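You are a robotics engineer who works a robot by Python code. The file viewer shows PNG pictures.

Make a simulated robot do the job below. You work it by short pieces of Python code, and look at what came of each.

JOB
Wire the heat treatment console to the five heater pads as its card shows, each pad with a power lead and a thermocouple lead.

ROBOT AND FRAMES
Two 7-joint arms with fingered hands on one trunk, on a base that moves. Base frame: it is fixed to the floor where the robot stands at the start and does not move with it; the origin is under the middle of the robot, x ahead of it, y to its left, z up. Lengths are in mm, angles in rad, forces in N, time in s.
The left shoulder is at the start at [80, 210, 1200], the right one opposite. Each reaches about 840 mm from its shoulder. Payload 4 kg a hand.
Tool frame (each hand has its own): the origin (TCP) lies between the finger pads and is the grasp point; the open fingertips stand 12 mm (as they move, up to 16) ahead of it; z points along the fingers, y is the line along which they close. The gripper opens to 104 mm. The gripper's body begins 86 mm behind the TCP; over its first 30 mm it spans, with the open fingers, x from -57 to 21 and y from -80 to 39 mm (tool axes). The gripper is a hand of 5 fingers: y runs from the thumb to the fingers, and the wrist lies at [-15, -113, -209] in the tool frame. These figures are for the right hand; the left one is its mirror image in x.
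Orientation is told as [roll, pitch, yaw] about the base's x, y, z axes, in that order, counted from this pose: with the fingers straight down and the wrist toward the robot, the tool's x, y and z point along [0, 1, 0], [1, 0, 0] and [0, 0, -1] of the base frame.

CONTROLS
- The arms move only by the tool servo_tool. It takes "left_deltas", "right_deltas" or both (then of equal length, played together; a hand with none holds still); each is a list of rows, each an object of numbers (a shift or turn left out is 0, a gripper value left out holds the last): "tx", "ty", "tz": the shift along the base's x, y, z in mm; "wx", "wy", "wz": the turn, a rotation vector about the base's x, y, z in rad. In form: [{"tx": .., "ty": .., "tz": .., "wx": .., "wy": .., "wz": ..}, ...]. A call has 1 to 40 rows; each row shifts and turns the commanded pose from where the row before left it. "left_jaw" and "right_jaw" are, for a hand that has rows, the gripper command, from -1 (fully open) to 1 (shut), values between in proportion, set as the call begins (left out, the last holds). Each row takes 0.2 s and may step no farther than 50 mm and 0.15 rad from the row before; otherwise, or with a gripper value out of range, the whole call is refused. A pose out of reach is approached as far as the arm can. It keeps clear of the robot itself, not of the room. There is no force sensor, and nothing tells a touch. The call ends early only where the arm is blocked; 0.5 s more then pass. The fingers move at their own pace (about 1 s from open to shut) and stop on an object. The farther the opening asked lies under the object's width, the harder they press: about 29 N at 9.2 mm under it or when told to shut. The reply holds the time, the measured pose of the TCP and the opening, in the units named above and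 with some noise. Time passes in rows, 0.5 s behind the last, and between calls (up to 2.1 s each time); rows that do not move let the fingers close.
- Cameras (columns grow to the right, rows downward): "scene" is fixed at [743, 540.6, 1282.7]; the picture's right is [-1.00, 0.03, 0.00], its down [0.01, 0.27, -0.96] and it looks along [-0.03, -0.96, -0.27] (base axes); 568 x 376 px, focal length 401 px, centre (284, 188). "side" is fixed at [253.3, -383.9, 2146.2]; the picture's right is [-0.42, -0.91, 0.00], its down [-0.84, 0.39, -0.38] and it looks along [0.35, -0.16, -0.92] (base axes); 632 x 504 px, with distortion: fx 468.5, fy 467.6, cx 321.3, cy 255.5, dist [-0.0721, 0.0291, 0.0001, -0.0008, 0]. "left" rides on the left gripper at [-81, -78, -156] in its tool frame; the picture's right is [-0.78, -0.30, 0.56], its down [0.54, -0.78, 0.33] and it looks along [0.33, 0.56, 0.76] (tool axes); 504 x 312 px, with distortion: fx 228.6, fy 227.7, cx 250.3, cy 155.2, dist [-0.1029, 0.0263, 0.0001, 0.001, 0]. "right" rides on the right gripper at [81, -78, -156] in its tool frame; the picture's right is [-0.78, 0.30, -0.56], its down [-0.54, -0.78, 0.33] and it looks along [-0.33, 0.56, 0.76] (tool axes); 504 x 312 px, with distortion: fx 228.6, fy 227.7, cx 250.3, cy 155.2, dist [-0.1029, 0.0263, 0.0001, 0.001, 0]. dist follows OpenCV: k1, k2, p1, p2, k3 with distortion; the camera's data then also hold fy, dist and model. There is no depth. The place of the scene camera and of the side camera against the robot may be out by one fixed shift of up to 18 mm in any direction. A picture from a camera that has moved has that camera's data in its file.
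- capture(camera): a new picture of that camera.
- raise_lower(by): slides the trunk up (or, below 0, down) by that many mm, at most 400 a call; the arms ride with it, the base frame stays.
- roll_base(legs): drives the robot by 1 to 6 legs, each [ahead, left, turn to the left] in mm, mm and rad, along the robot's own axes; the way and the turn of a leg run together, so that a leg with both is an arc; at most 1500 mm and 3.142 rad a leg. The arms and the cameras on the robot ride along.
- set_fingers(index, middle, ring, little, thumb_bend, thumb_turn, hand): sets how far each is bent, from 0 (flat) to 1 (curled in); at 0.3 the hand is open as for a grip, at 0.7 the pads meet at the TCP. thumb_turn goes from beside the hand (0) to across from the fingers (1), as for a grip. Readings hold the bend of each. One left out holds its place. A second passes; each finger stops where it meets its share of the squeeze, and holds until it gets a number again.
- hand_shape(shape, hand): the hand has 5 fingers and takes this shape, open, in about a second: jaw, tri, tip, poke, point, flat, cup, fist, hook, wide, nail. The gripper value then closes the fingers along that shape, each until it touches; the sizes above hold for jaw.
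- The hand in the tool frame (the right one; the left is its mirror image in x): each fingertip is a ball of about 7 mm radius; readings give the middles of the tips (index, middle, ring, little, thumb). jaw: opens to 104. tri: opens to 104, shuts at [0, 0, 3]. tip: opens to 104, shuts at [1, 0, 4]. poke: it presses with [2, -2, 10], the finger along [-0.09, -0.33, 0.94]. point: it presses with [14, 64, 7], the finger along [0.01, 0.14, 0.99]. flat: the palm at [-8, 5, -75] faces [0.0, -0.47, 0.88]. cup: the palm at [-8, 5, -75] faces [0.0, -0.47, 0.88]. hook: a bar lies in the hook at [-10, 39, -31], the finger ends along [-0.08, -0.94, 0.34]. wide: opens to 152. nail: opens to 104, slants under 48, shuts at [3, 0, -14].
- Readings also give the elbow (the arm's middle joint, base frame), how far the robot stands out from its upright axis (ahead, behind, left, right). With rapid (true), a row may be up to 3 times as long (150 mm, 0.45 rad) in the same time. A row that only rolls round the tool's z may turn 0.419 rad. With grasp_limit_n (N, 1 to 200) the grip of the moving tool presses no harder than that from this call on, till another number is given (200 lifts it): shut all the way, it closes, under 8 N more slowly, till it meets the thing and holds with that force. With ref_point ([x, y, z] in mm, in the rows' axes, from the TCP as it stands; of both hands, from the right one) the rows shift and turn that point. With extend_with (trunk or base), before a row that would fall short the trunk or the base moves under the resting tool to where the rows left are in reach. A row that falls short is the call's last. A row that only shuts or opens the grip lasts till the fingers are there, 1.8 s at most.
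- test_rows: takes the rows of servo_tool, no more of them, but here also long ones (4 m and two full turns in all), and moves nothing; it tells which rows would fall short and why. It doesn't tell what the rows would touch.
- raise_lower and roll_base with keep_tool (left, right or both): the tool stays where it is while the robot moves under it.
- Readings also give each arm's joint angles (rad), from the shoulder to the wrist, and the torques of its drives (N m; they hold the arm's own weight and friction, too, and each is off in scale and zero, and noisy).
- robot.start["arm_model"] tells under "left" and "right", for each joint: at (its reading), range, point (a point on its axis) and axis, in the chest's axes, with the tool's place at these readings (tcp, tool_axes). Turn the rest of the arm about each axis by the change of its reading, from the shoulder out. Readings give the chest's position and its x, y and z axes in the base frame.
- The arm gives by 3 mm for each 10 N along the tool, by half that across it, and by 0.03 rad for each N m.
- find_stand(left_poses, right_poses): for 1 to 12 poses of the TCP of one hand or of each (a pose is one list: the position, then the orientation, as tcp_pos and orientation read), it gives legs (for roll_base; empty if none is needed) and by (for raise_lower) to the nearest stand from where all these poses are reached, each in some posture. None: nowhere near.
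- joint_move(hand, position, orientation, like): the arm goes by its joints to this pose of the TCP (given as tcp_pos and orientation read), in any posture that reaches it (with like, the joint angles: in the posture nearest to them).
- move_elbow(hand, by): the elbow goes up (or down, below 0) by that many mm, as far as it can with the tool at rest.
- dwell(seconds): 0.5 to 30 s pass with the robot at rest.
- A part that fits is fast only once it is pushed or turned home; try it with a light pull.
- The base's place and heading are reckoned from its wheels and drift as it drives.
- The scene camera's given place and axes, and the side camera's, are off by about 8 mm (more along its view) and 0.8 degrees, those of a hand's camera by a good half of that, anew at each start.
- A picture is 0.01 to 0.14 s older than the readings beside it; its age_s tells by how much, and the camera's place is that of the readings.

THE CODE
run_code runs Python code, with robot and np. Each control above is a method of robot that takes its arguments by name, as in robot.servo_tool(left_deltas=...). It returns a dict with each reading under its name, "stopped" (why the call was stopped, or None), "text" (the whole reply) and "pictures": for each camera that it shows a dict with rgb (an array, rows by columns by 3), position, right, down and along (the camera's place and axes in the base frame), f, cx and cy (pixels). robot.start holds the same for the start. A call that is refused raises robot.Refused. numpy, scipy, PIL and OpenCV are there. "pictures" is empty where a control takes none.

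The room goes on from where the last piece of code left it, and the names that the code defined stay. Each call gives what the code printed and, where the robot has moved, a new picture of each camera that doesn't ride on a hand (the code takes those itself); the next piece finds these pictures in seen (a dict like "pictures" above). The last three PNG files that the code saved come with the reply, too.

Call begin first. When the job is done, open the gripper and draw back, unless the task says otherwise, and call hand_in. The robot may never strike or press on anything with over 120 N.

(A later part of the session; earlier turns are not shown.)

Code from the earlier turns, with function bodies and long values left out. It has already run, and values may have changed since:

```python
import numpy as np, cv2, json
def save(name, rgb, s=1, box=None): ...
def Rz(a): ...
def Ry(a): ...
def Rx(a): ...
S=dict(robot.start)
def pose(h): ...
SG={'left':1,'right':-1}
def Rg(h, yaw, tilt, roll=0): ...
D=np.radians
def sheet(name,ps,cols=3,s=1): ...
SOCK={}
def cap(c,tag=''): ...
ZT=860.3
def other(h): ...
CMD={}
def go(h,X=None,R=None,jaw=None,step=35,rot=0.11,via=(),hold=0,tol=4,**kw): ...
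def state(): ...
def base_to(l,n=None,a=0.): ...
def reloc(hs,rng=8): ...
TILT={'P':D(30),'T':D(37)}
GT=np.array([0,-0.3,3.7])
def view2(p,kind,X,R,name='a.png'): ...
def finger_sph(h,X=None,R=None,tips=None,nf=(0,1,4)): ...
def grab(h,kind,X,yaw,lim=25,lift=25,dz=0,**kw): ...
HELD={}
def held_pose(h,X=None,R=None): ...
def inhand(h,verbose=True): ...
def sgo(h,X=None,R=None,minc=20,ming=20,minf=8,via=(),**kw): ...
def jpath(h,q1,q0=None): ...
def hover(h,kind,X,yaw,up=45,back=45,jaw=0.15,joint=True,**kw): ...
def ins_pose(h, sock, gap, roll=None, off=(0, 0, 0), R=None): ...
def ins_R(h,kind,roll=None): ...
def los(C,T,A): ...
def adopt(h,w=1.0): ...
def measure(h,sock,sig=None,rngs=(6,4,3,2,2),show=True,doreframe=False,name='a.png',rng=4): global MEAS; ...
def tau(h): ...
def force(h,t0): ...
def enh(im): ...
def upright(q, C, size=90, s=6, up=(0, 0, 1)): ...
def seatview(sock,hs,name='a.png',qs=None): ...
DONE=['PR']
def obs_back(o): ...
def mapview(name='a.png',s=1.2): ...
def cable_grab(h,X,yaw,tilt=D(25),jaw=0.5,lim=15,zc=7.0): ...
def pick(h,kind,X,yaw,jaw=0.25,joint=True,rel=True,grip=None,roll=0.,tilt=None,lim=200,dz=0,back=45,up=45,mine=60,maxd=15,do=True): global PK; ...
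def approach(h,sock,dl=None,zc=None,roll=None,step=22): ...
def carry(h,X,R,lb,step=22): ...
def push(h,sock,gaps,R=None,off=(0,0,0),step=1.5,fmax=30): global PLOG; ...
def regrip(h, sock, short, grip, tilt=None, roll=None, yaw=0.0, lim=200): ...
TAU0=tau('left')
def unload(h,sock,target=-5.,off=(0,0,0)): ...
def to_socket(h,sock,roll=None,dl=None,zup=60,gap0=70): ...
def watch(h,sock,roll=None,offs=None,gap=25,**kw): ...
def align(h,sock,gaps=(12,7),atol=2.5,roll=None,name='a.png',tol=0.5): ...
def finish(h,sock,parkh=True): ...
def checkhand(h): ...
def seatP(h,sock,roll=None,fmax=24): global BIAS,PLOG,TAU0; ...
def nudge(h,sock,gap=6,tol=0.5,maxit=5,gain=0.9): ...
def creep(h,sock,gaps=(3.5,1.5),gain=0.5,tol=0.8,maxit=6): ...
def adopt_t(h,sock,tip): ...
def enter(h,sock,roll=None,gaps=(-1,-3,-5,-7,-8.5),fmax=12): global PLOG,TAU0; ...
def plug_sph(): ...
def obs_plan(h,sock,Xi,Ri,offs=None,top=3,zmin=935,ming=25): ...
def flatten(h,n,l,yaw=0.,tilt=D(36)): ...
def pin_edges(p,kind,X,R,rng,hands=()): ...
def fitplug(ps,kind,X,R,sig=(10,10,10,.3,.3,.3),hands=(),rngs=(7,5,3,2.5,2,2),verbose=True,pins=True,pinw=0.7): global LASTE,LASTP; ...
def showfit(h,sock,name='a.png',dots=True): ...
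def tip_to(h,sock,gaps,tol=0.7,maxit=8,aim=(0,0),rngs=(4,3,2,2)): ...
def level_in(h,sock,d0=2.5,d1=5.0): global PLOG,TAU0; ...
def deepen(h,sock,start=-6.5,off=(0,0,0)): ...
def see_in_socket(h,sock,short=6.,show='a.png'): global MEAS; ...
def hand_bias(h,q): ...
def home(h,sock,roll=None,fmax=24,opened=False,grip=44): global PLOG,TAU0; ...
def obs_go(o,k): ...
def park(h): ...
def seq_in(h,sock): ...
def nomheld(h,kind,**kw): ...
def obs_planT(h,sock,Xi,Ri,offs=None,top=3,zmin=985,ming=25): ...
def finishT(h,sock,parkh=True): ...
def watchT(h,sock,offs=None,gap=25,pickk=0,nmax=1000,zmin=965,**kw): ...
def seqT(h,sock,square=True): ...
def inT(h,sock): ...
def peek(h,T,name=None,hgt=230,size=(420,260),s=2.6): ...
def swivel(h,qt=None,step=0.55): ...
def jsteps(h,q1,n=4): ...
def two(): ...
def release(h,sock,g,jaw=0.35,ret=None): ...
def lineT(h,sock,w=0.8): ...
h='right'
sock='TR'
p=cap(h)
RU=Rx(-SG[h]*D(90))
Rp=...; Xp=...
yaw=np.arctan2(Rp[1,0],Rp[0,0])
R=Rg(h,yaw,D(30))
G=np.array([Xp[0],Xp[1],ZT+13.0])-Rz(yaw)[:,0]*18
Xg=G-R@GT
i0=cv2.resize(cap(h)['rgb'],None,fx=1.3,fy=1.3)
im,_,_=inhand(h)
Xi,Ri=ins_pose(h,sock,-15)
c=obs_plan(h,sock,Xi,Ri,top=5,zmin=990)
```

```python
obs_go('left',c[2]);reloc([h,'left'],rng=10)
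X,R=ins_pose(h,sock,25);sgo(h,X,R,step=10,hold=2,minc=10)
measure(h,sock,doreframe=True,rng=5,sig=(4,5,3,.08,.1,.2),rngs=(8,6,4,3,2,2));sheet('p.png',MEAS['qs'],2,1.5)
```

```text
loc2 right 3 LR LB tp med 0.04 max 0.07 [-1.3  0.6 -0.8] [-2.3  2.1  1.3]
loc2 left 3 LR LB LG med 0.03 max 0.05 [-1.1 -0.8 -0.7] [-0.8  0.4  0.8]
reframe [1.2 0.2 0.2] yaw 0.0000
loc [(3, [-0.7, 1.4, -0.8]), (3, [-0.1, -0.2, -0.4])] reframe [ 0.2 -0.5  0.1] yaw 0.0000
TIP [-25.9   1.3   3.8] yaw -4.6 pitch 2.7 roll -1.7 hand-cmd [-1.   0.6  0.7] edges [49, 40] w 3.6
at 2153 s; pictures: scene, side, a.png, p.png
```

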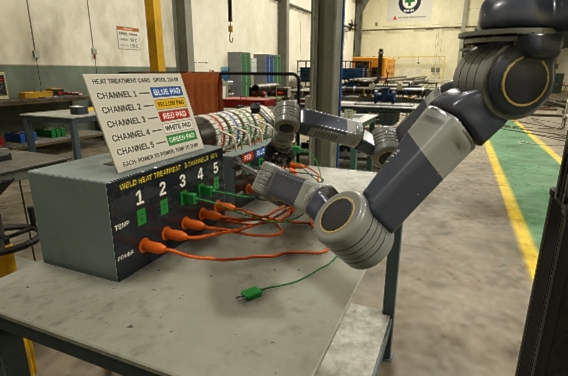

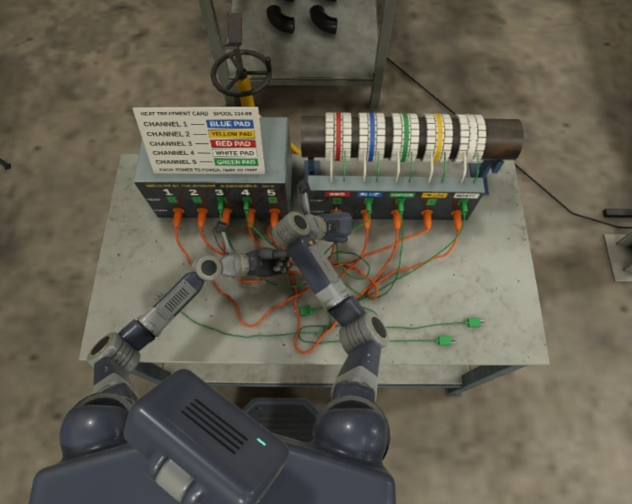

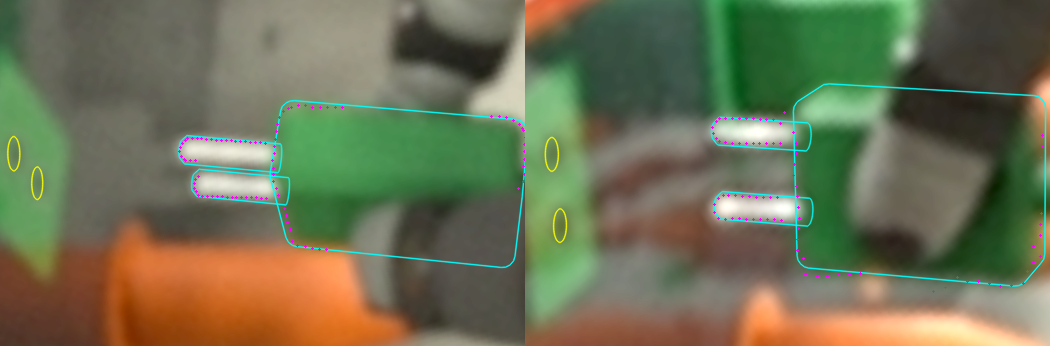

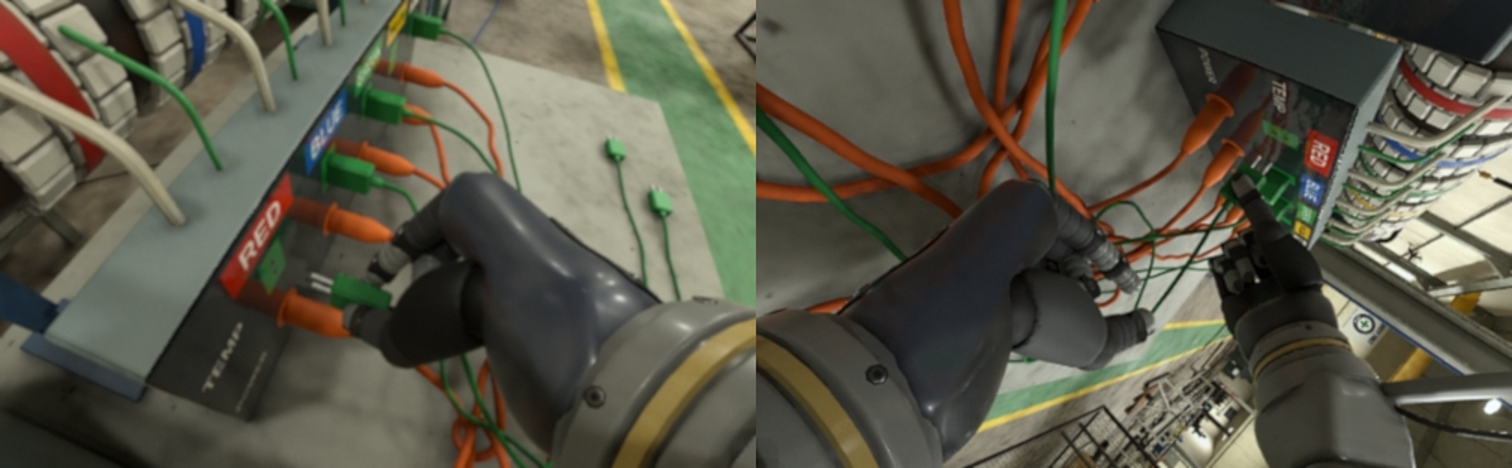

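```python
lineT(h,sock,w=0.9)
```

```text
clear at seat 27
loc [(1, [1.9, 0.4, 0.2]), (3, [-0.0, -0.0, -0.1])] TIP [-18.7   0.8  -1.1] yaw 2.5 pitch -1.8 roll 1.3 hand-cmd [0. 0. 0.] edges [49, 36] w 3.5
loc [(1, [0.2, 0.4, -0.1]), (3, [0.0, 0.0, -0.2])] TIP [-12.3   1.8  -0.7] yaw 4.0 pitch -0.6 roll 2.7 hand-cmd [0. 0. 0.] edges [47, 38] w 3.5
loc [(0, [0.0, 0.0, 0.0]), (1, [0.1, 0.0, 0.0])] TIP [-5.9 -0.4 -0.9] yaw 4.0 pitch -1.9 roll 1.5 hand-cmd [0. 0. 0.] edges [50, 42] w 3.5
loc [(0, [0.0, 0.0, 0.0]), (1, [0.1, 0.0, 0.0])] TIP [-4.7  2.2 -0.8] yaw 3.7 pitch -2.9 roll 0.7 hand-cmd [0. 0. 0.] edges [49, 45] w 3.5
loc [(0, [0.0, 0.0, 0.0]), (1, [0.1, 0.0, 0.0])] TIP [-3.1 -1.1  0.1] yaw 3.8 pitch -3.8 roll 1.4 hand-cmd [0. 0. 0.] edges [47, 43] w 3.5
loc [(0, [0.0, 0.0, 0.0]), (1, [0.1, 0.0, -0.0])] TIP [-3.2 -0.1 -1. ] yaw 2.4 pitch -3.8 roll 0.7 hand-cmd [0. 0. 0.] edges [48, 45] w 3.5
at 2160 s; pictures: scene, side, a.png
```

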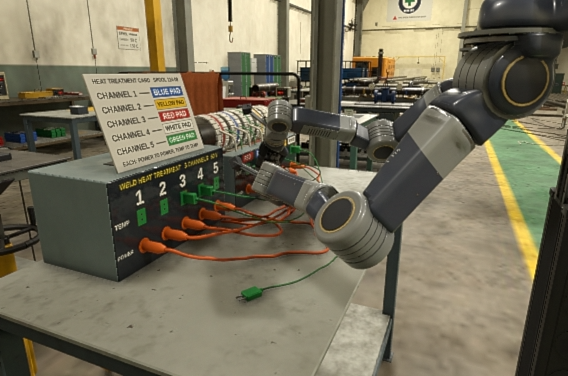

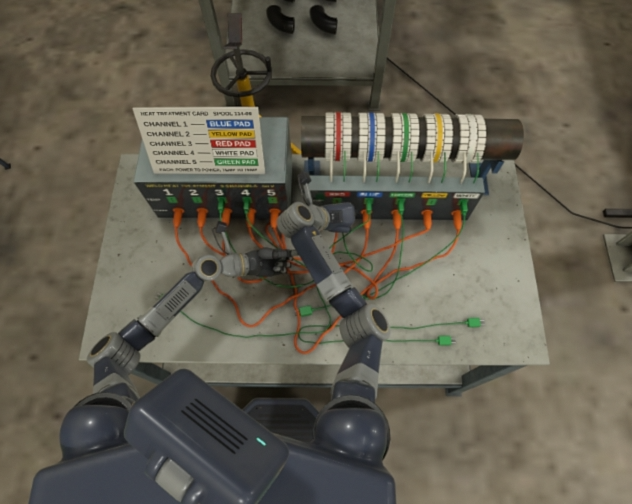

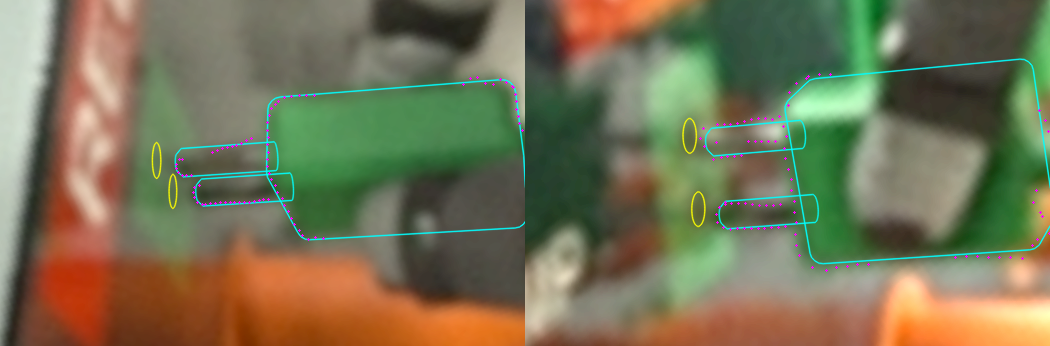

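```python
print(inT(h,sock))
```

```text
depth:dev/F 0:-1.4/0(-0,-0) 2:-0.9/2(0,1) 4:-3.0/4(0,1) 6:-4.4/6(1,0) 8:-4.5/8(0,1) LIMIT w 3.5 [[0.9, 8.4, 3.9], [-0.7, -12.7, 2.7]]
loc [(0, [0.0, 0.0, 0.0]), (1, [-0.6, -0.3, 0.4])] TIP [ 4.3  0.3 -0.4] yaw 6.2 pitch -2.4 roll 3.7 hand-cmd [0. 0. 0.] edges [45, 40] w 3.5
False
at 2165 s; pictures: scene, side, a.png
```

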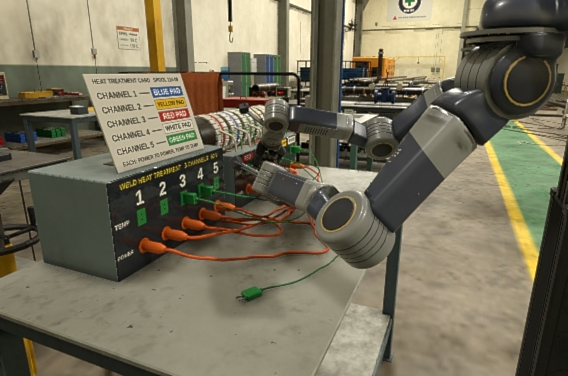

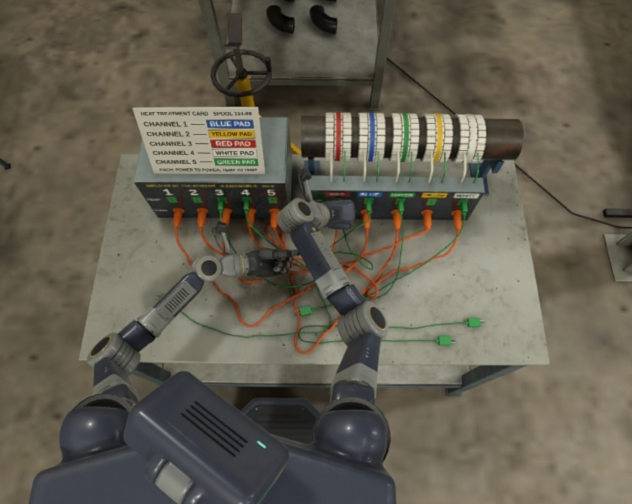

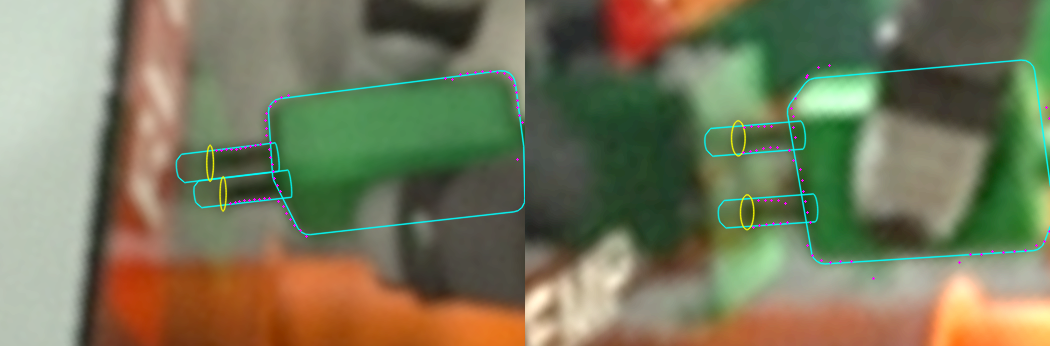

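```python
X,R=CMD[h];Q=Rz(-D(5))@Ry(-D(1.5));P0=SOCK[sock]
X2=P0+Q@(X+[-2,0,0]-P0);go(h,X2,Q@R,step=1.0,rot=0.03,hold=2,tol=99);print(force(h,TAU0))
k,t,Qh=HELD[h];Xh,Rh=held_pose(h);print('model tip',Xh+Rh[:,0]*14-P0)
measure(h,sock)
off=(Xh-P0)*[0,1,1];print(off)
```

```text
[-0.1  0.1  1.8]
model tip [ 6.   0.1 -0.8]
loc [(0, [0.0, 0.0, 0.0]), (0, [0.0, 0.0, 0.0])] TIP [ 7.3 -1.3 -1.1] yaw -1.5 pitch -2.3 roll 1.6 hand-cmd [0. 0. 0.] edges [48, 24] w 3.5
[-0.   0.7 -0.2]
at 2167 s; pictures: scene, side, a.png
```

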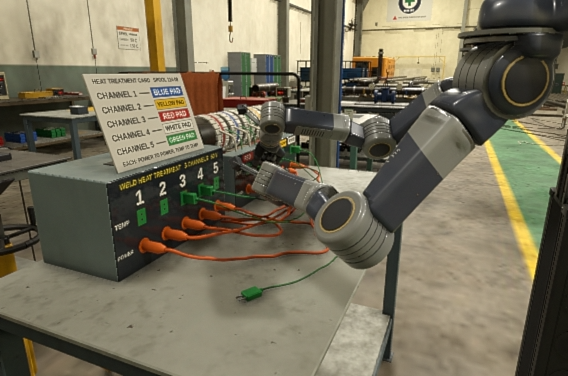

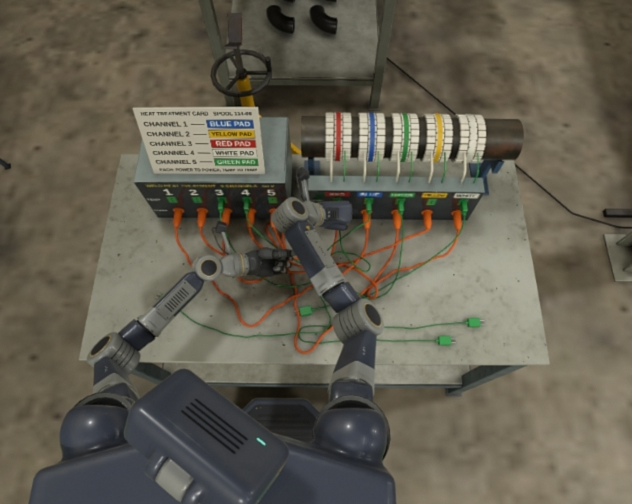

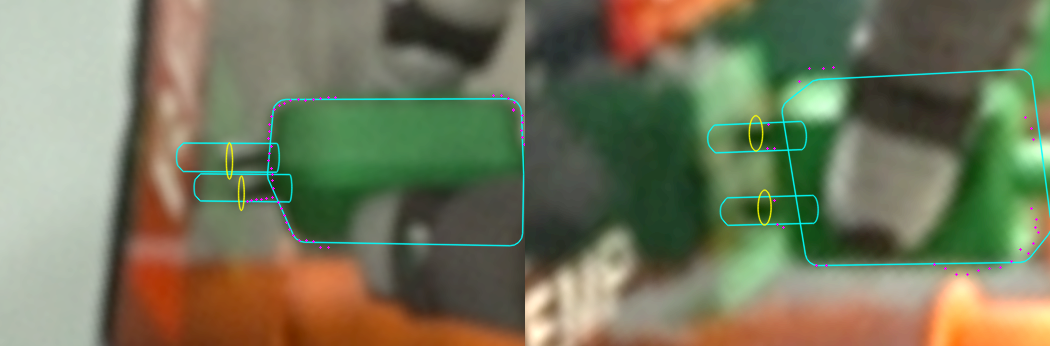

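```python
push(h,sock,np.arange(-7.5,-27,-1.5),fmax=15,off=(0,0.2,0.2));seatview(sock,[h,other(h)],'b.png')
```

```text
depth:dev/F 8:-2.0/2(-1,2) 9:-2.4/4(0,3) 10:-3.9/7(-1,1) 12:-4.1/8(-1,1) 14:-4.3/10(-2,1) 15:-2.9/6(-1,2) 16:-4.2/9(-1,1) 18:-5.5/10(-1,2) 20:-6.9/14(-2,0) 21:-8.2/14(-1,2) 22:-7.4/16(-2,0) LIMIT w 3.1 [[1.1, 8.8, 5.1], [-1.6, -12.3, 3.0]]
at 2175 s; pictures: scene, side, b.png
```

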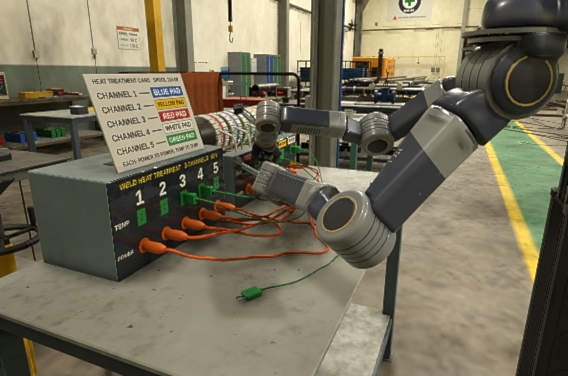

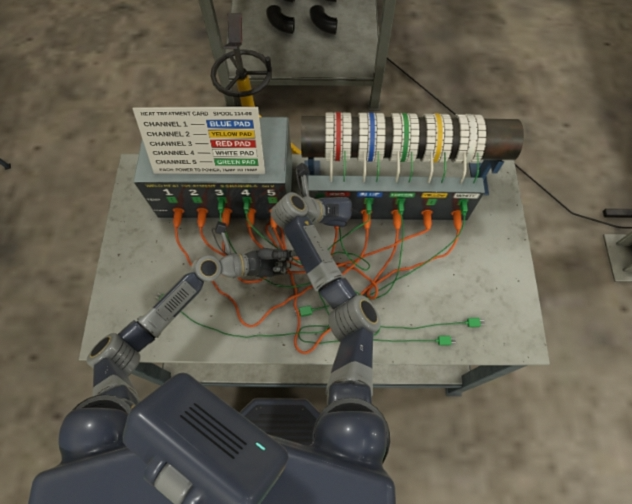

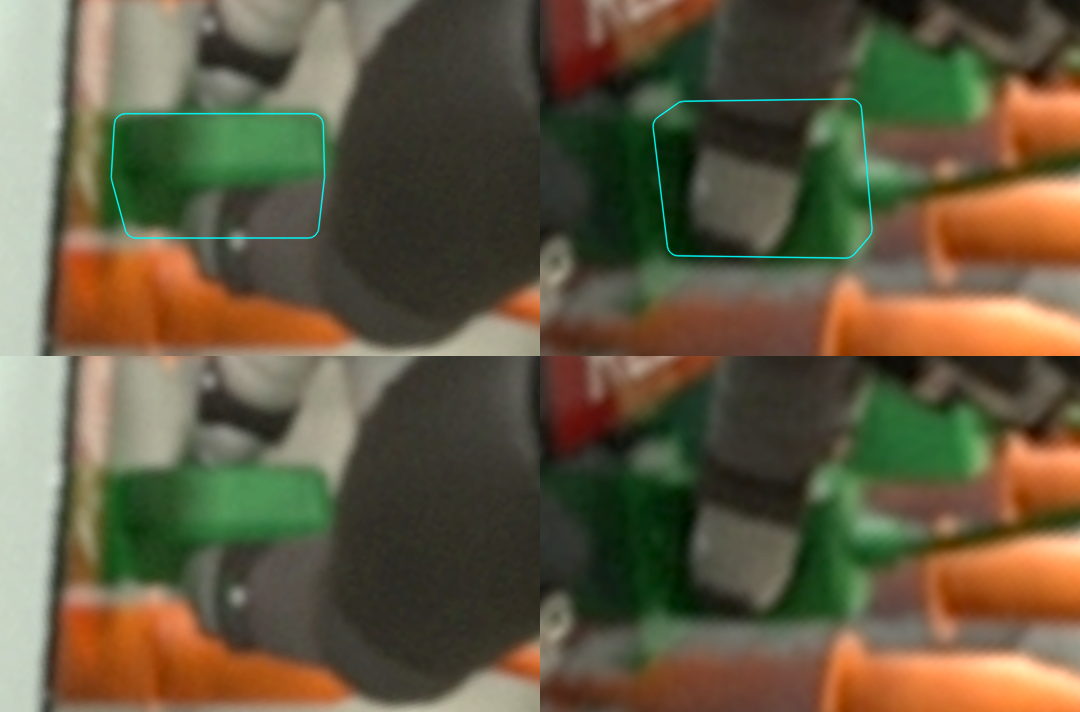

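```python
finishT(h,sock);print(DONE);mapview('a.png')
p,im=peek('right',(760,-215),'p.png',hgt=250,size=(330,240),s=3)
```

```text
pulled with 4.6 N at 11.0 dev [0.7 1.6 1.1]
['PR', 'PG', 'P5', 'PW', 'P4', 'P3', 'P2', 'PY', 'PB', 'P1', 'TW', 'T4', 'TG', 'TB', 'T3', 'TR']
at 2197 s; pictures: scene, side, b.png, a.png, p.png
```

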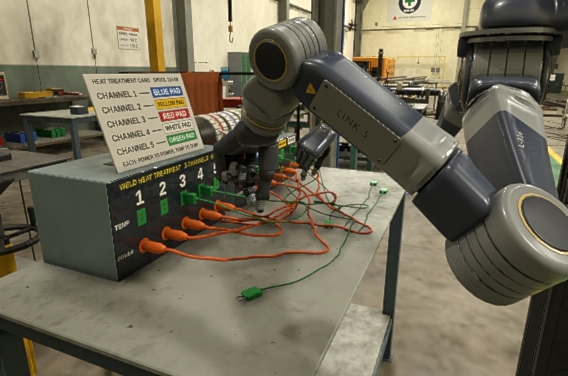

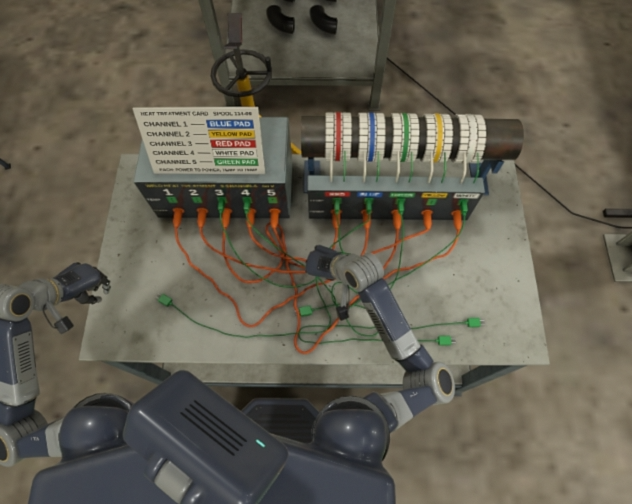

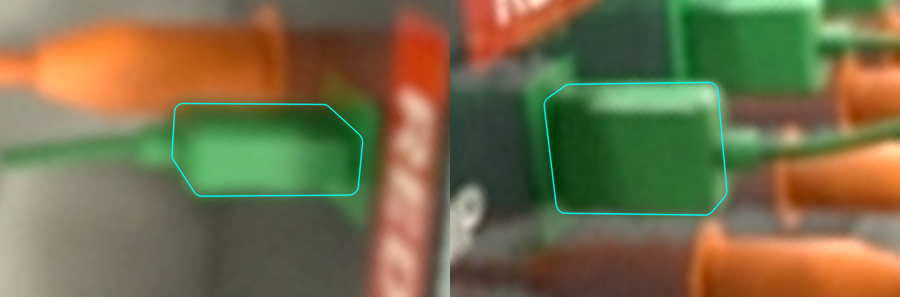

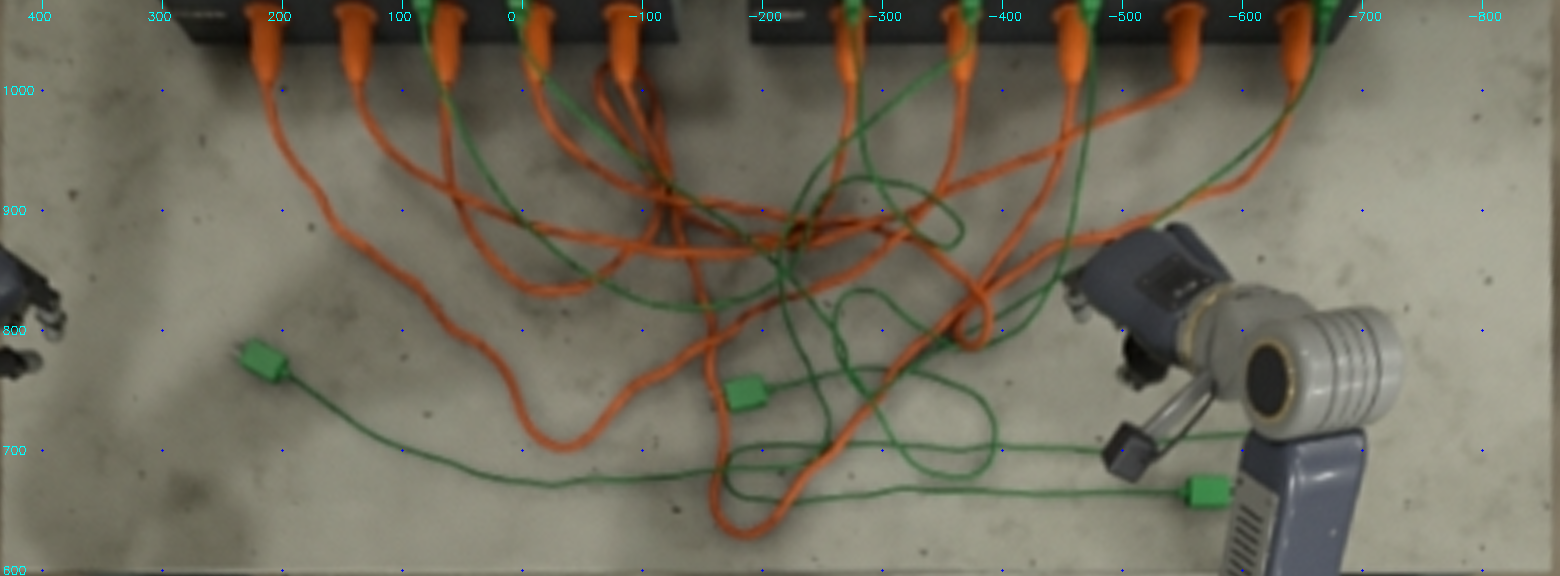

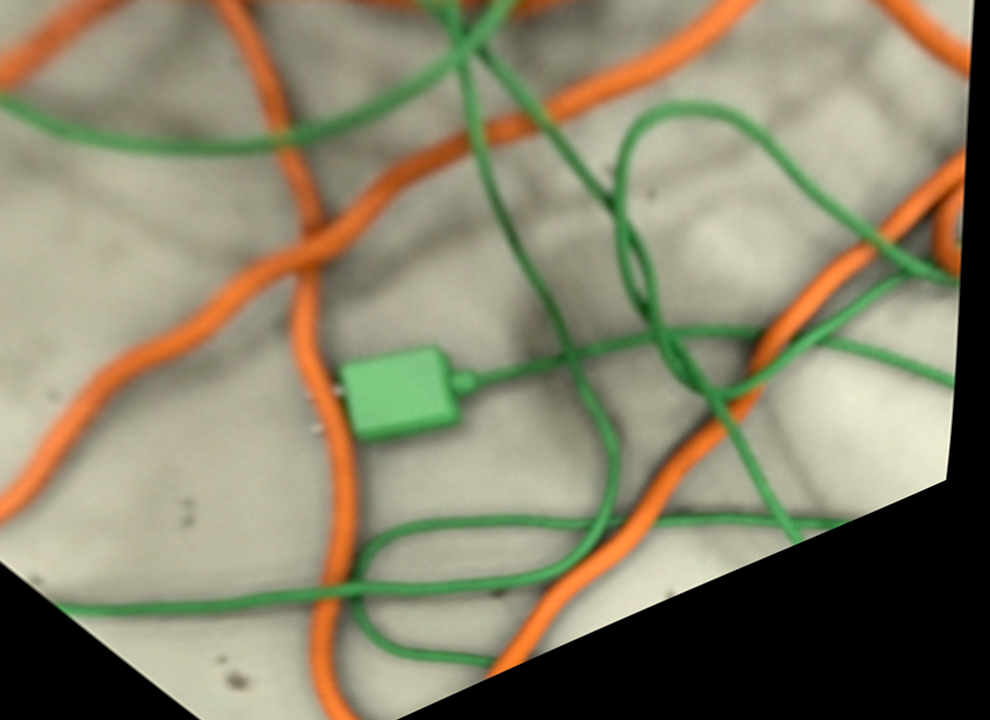

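```python
h='right';sock='T5'
sgo(h,CMD[h][0]+[-30,0,60]);park(h);base_to(-170,n=280)
pick(h,'T',(744,-169),D(102),lim=25,jaw=0.28,do=False,up=60,back=35);print(PK);state()
```

```text
base [280.374, -165.133, -0.001] dt 2.2
q=[0.88, 0.28, -1.02, 1.68, 0.81, -1.14, 0.15] m=0.87 cl=119 cb=52 el=[392.0, -439.0, 966.0]
loc2 right 2 LB tp med 0.01 max 0.01 [-0.6 -0.   0.2] [-2.   0.1  0.6]
reloc failed
loc2 right 2 LB tp med 0.03 max 0.04 [-0.5 -0.   0.2] [-1.8  0.1  0.5]
fit [ 744.7 -168.4  866.7] axis [-0.201, 0.98, 0.002] [70] [6]
yaw 101.6
look first
(array([ 744.7, -168.4,  866.7]), np.float64(1.7735128363927635))
left [ 679.1  202.2 1081.1] [1.53, 1.1, -1.01, 1.84, 1.51, -1.61, -0.46] el [ 349.3  306.4 1115.1] w 9.0
right [ 756.7 -224.9  931.2] [0.84, 0.32, -0.99, 1.75, 0.82, -1.21, 0.24] el [ 402.4 -454.5  967.8] w 36.0
chest [ 282.6 -165.6 1257.4]
at 2206 s; pictures: scene, side, a.png
```

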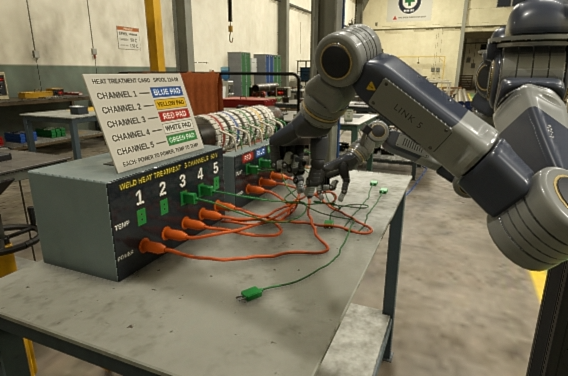

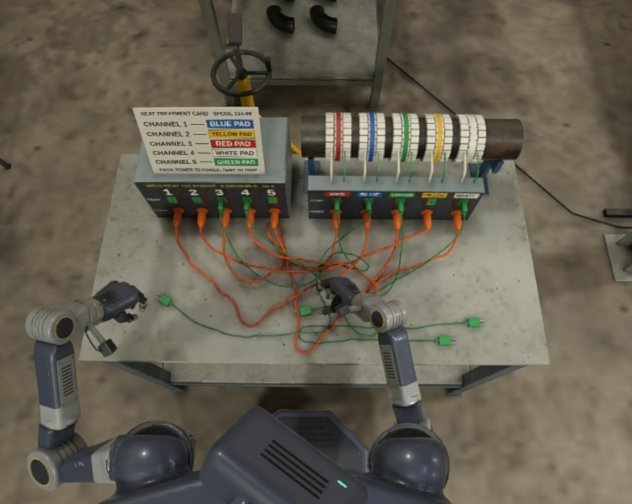

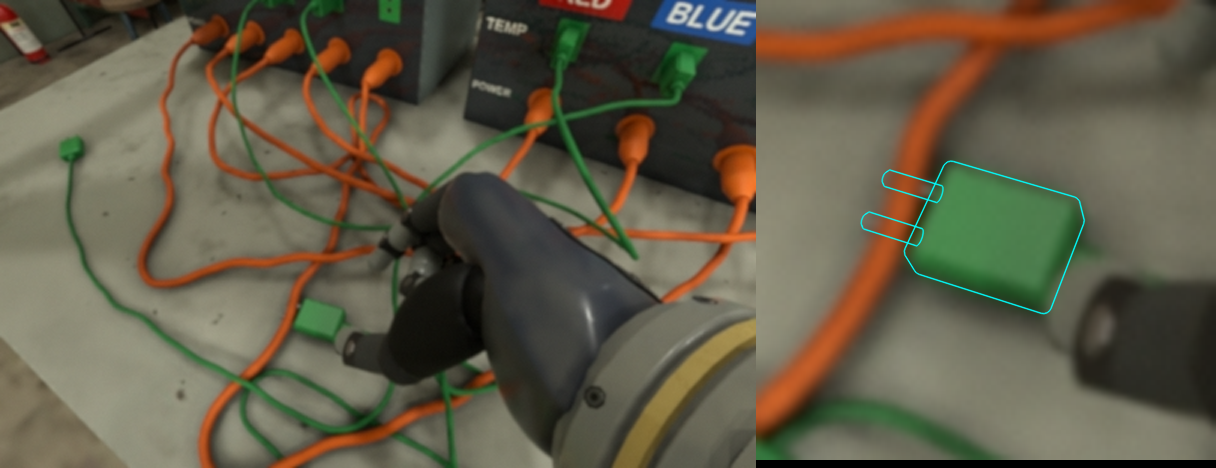

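```python
grab(h,'T',*PK,lim=25,lift=1.5)
ax=Rz(PK[1])[:,0];X0=CMD[h][0].copy();go(h,X0-ax*18+[0,0,2],step=5,hold=1);go(h,X0-ax*18+[0,0,45],step=8,hold=2)
checkhand(h);save('a.png',cap(h)['rgb'],2);state()
```

```text
down err [-0.5  0.6  2. ]
width 14.1 [[-0.2, 16.9, 4.4], [-9.6, -4.0, -56.3], [1.0, -16.1, 3.2]]
width 14.0 [[-0.2, 16.9, 4.4], [-8.4, -3.1, -57.4], [1.0, -16.1, 3.2]]
in hand: shift [-0.5 -0.5 -1.2] turn deg [-3.  -0.1 -0.8] edges 60 w 12.6
left [ 679.   202.3 1081.1] [1.53, 1.1, -1.02, 1.84, 1.51, -1.61, -0.46] el [ 349.3  306.4 1115.1] w 9.0
right [ 752.7 -205.   917.4] [0.81, 0.28, -1.01, 1.74, 0.76, -1.16, 0.24] el [ 399.9 -439.4  969.3] w 12.6
chest [ 282.9 -165.7 1257.1]
at 2215 s; pictures: scene, side, p.png, a.png
```

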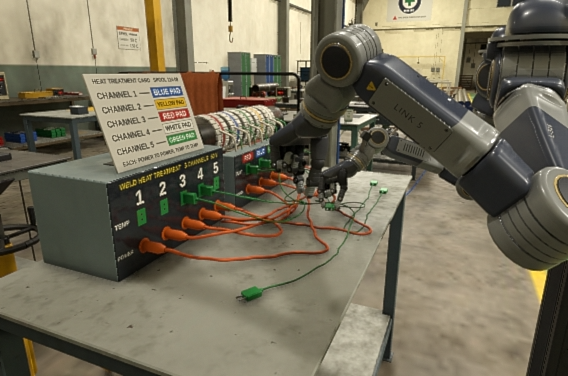

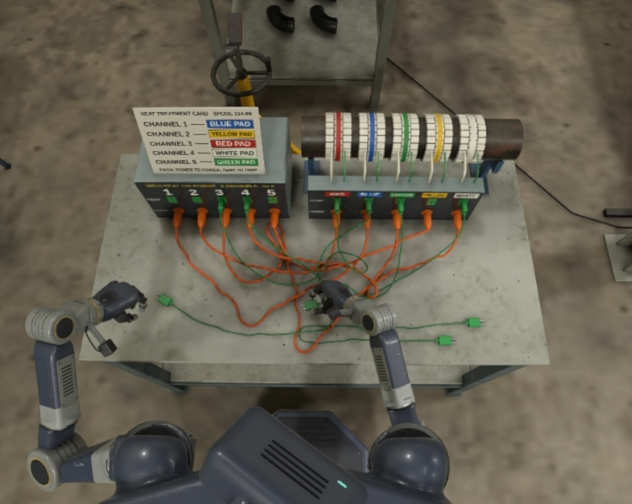

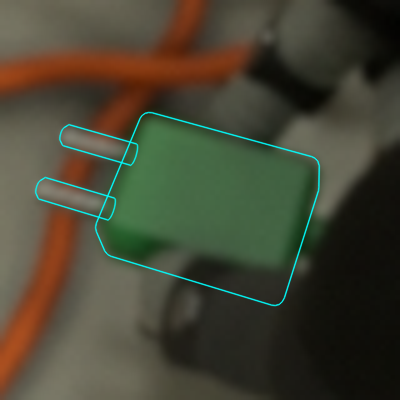

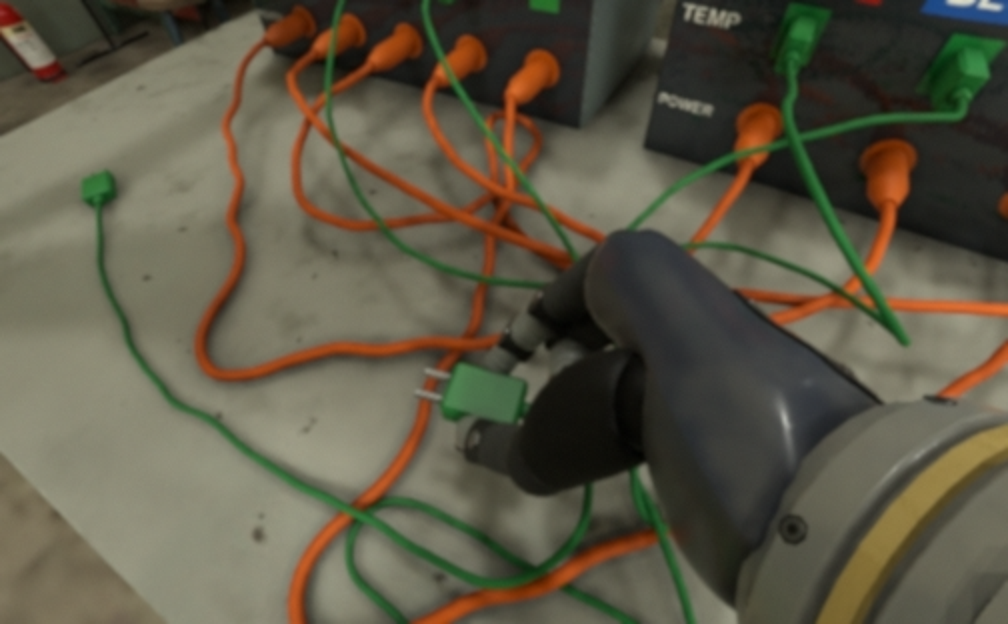

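```python
sgo(h,(790,-170,1010),Rg(h,D(75),TILT['T']),step=12)
sgo(h,(840,-140,1050),Rx(D(40))@Rg(h,D(35),TILT['T']),step=12,hold=1);i1=two();state()
X,R=ins_pose(h,sock,70);base_to(-140)
sgo(h,X+[-20,0,50],R,step=12,hold=2);i2=two();save('a.png',np.vstack([i1,i2]))
im,_,_=inhand(h);sheet('p.png',[cv2.resize(cap(h)['rgb'],None,fx=1.5,fy=1.5),im],2);state()
```

```text
left [ 679.1  202.5 1081. ] [1.53, 1.1, -1.01, 1.84, 1.51, -1.61, -0.46] el [ 349.3  306.4 1115.1] w 9.0
right [ 840.  -140.8 1050.1] [0.1, 0.54, -0.7, 1.8, 0.05, -1.37, 2.19] el [ 498.2 -403.1  993.2] w 12.5
chest [ 283.  -164.9 1256.6]
base [319.649, -142.188, 0.004] dt 2.5
in hand: shift [-0.7  0.5 -0.1] turn deg [19.1 -4.   4.4] edges 59 w 12.6
left [ 719.1  227.6 1080.1] [1.53, 1.1, -1.01, 1.84, 1.51, -1.61, -0.46] el [ 392.3  330.  1112.4] w 9.0
right [ 918.1  -93.  1025.8] [-0.01, 0.54, -0.34, 1.52, 0.65, -1.21, 2.62] el [ 540.4 -356.7  989.2] w 12.6
chest [ 322.9 -139.4 1256.2]
at 2225 s; pictures: scene, side, a.png, p.png
```

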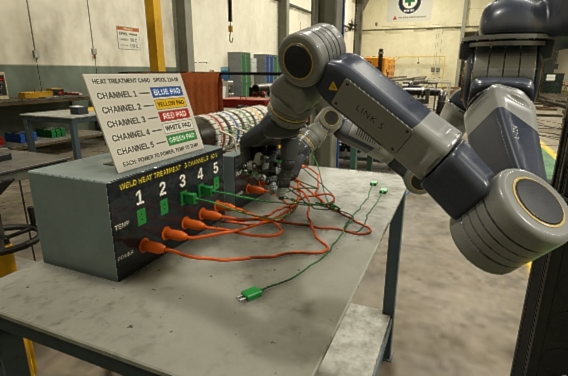

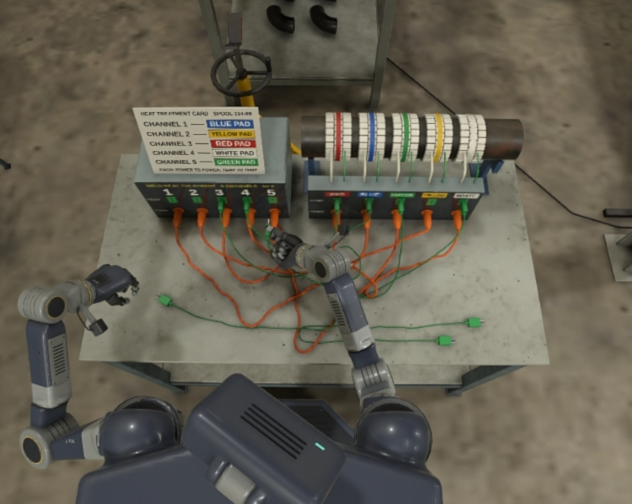

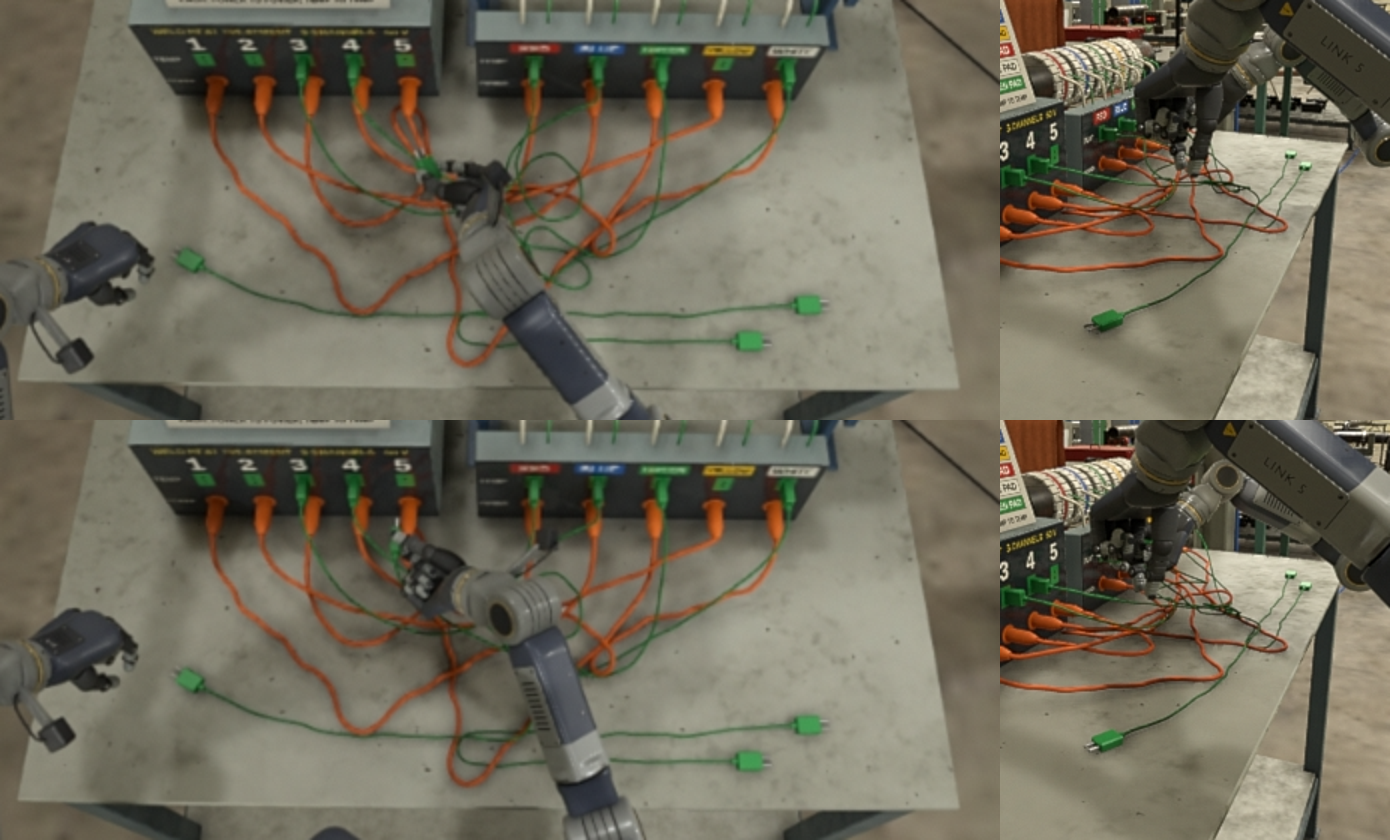

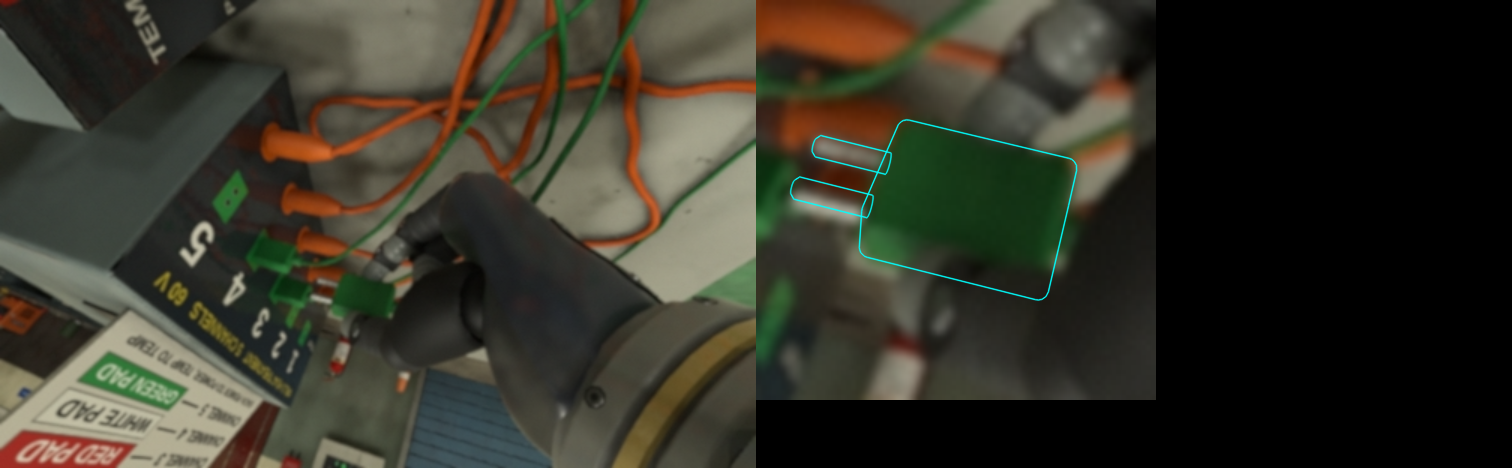

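```python
reloc([h],rng=14)
X,R=ins_pose(h,sock,28);sgo(h,X+[0,0,50],R,step=10);sgo(h,X+[0,0,8],R,step=8,hold=1)
watchT(h,sock,zmin=990);sheet('p.png',MEAS['qs'],2,1.5)
```

```text
loc2 right 13  med 0.07 max 0.41 [ 1.4 -1.3 -0.8] [-1.9 -1.6  3. ]
reframe [-0.6  1.   0.3] yaw -0.0021
loc2 right 11  med 0.08 max 0.43 [-1.9  0.3  0. ] [ 1.5 -0.7  1.6]
reframe [ 2.4 -0.5 -0.2] yaw -0.0011
[ 909.    -6.  1002.8] q=[0.55, 1.15, -1.01, 0.89, 1.52, -1.45, 0.71] m=0.55 cl=98 cb=167 el=[617.0, 228.0, 1124.0] c 66 g 35 [-78. 150. 210.] (300, 70)
loc2 right 10  med 0.09 max 0.43 [ 0.1 -0.  -0.1] [ 1.4 -0.8  0.6]
loc2 left 6 L2 L3 L4 L5 H3 H4 med 0.34 max 0.60 [ 0.5 -0.6  0.9] [ 1.3 -0.9 -1.8]
reframe [-0.2  0.2 -0.2] yaw 0.0004
loc [(10, [0.3, 1.2, 0.4]), (7, [0.3, -0.2, 0.9])] reframe [-0.3 -0.5 -0.2] yaw 0.0004
TIP [-23.2   0.9   1.2] yaw -1.5 pitch 2.8 roll 0.7 hand-cmd [ 1.9 -1.  -0.7] edges [56, 36] w 12.6
at 2238 s; pictures: scene, side, a.png, p.png
```

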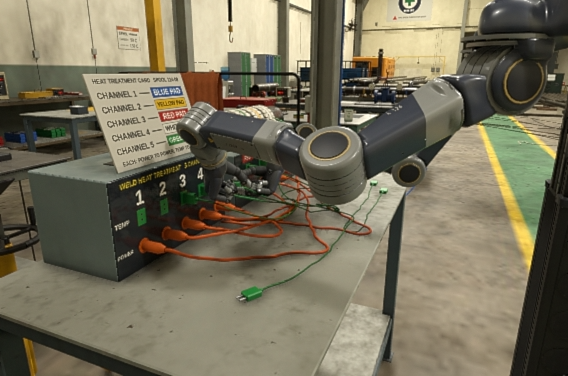

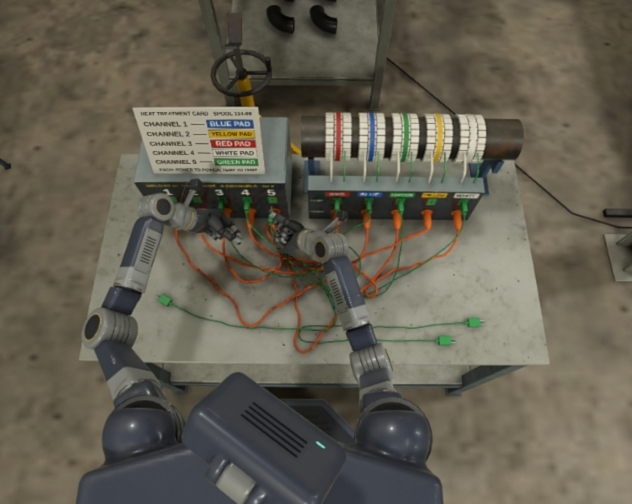

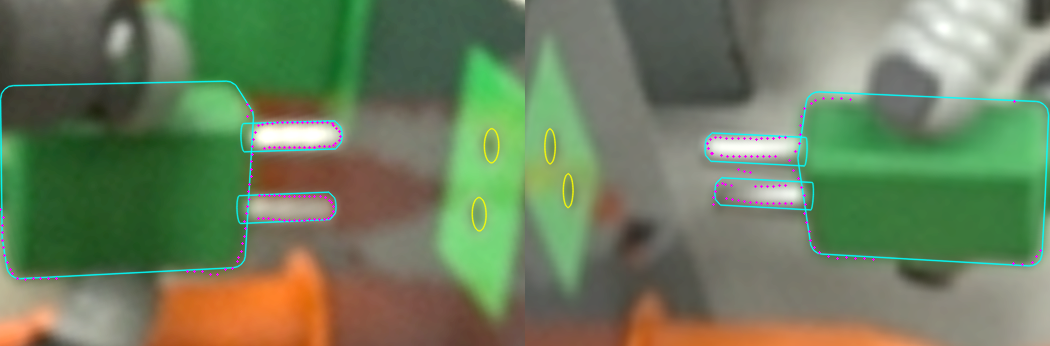

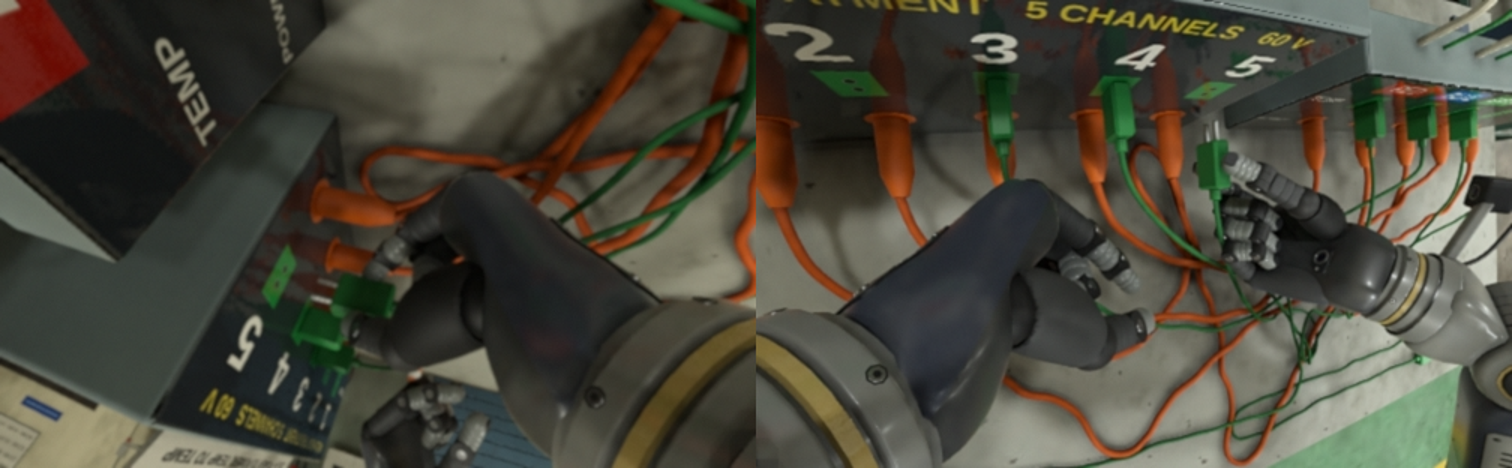

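```python
lineT(h,sock);showfit(h,sock,'p.png')
if np.linalg.norm(MEAS['tip'][1:])<1.2: print(inT(h,sock))
```

```text
clear at seat 23
loc [(7, [1.5, -0.2, 0.1]), (6, [0.1, -0.7, 0.6])] TIP [-18.2   0.8   0.1] yaw 1.1 pitch -0.1 roll 0.6 hand-cmd [ 1.4 -1.3 -0.3] edges [55, 39] w 12.6
loc [(6, [-0.6, 0.5, 0.3]), (6, [0.1, -0.7, 0.6])] TIP [-11.6   1.8   0. ] yaw 1.5 pitch -0.3 roll 0.2 hand-cmd [ 1.6 -0.  -0.2] edges [56, 38] w 12.6
loc [(6, [0.8, 0.1, -0.1]), (6, [0.1, -0.7, 0.6])] TIP [-6.3  0.1 -0.2] yaw 1.2 pitch -0.2 roll 1.0 hand-cmd [ 1.7 -0.7 -0.5] edges [54, 41] w 12.6
loc [(6, [0.2, 0.0, -0.7]), (6, [0.1, -0.7, 0.6])] TIP [-3.5  0.6  0.4] yaw 1.8 pitch 0.7 roll 0.8 hand-cmd [ 1.5 -0.7 -0.6] edges [55, 41] w 12.6
loc [(6, [0.2, 0.0, -0.7]), (6, [0.1, -0.7, 0.6])] TIP [-3.5  0.4  0. ] yaw 1.4 pitch 0.1 roll 1.5 hand-cmd [ 1.1 -0.3 -0.3] edges [55, 41] w 12.6
depth:dev/F 0:2.8/1(-0,-0) 2:2.4/2(-0,0) 4:-0.2/3(1,1) 6:-0.3/4(-0,2) 8:-0.5/4(1,1) w 12.2 [[1.1, 18.6, 4.9], [-2.2, -14.9, 2.8]]
loc [(6, [-0.1, -0.1, -0.4]), (6, [0.1, -0.7, 0.6])] TIP [4.2 1.6 0.6] yaw 4.4 pitch 3.3 roll 7.2 hand-cmd [-0.4 -0.3 -0.5] edges [60, 34] w 12.2
depth:dev/F 10:-0.9/5(1,1) 11:-1.6/8(1,-0) 12:-0.9/10(1,-0) 14:-2.0/12(3,-1) 16:-4.6/13(2,0) 17:-5.5/16(3,-0) LIMIT w 12.4 [[0.0, 18.1, 4.4], [-5.3, -15.3, 3.0]]
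in socket: face [ 3.5 -0.4  1.9] tail [-21.3   0.7  -1.2] edges [21, 28]
True
at 2275 s; pictures: scene, side, p.png, a.png, b.png
```

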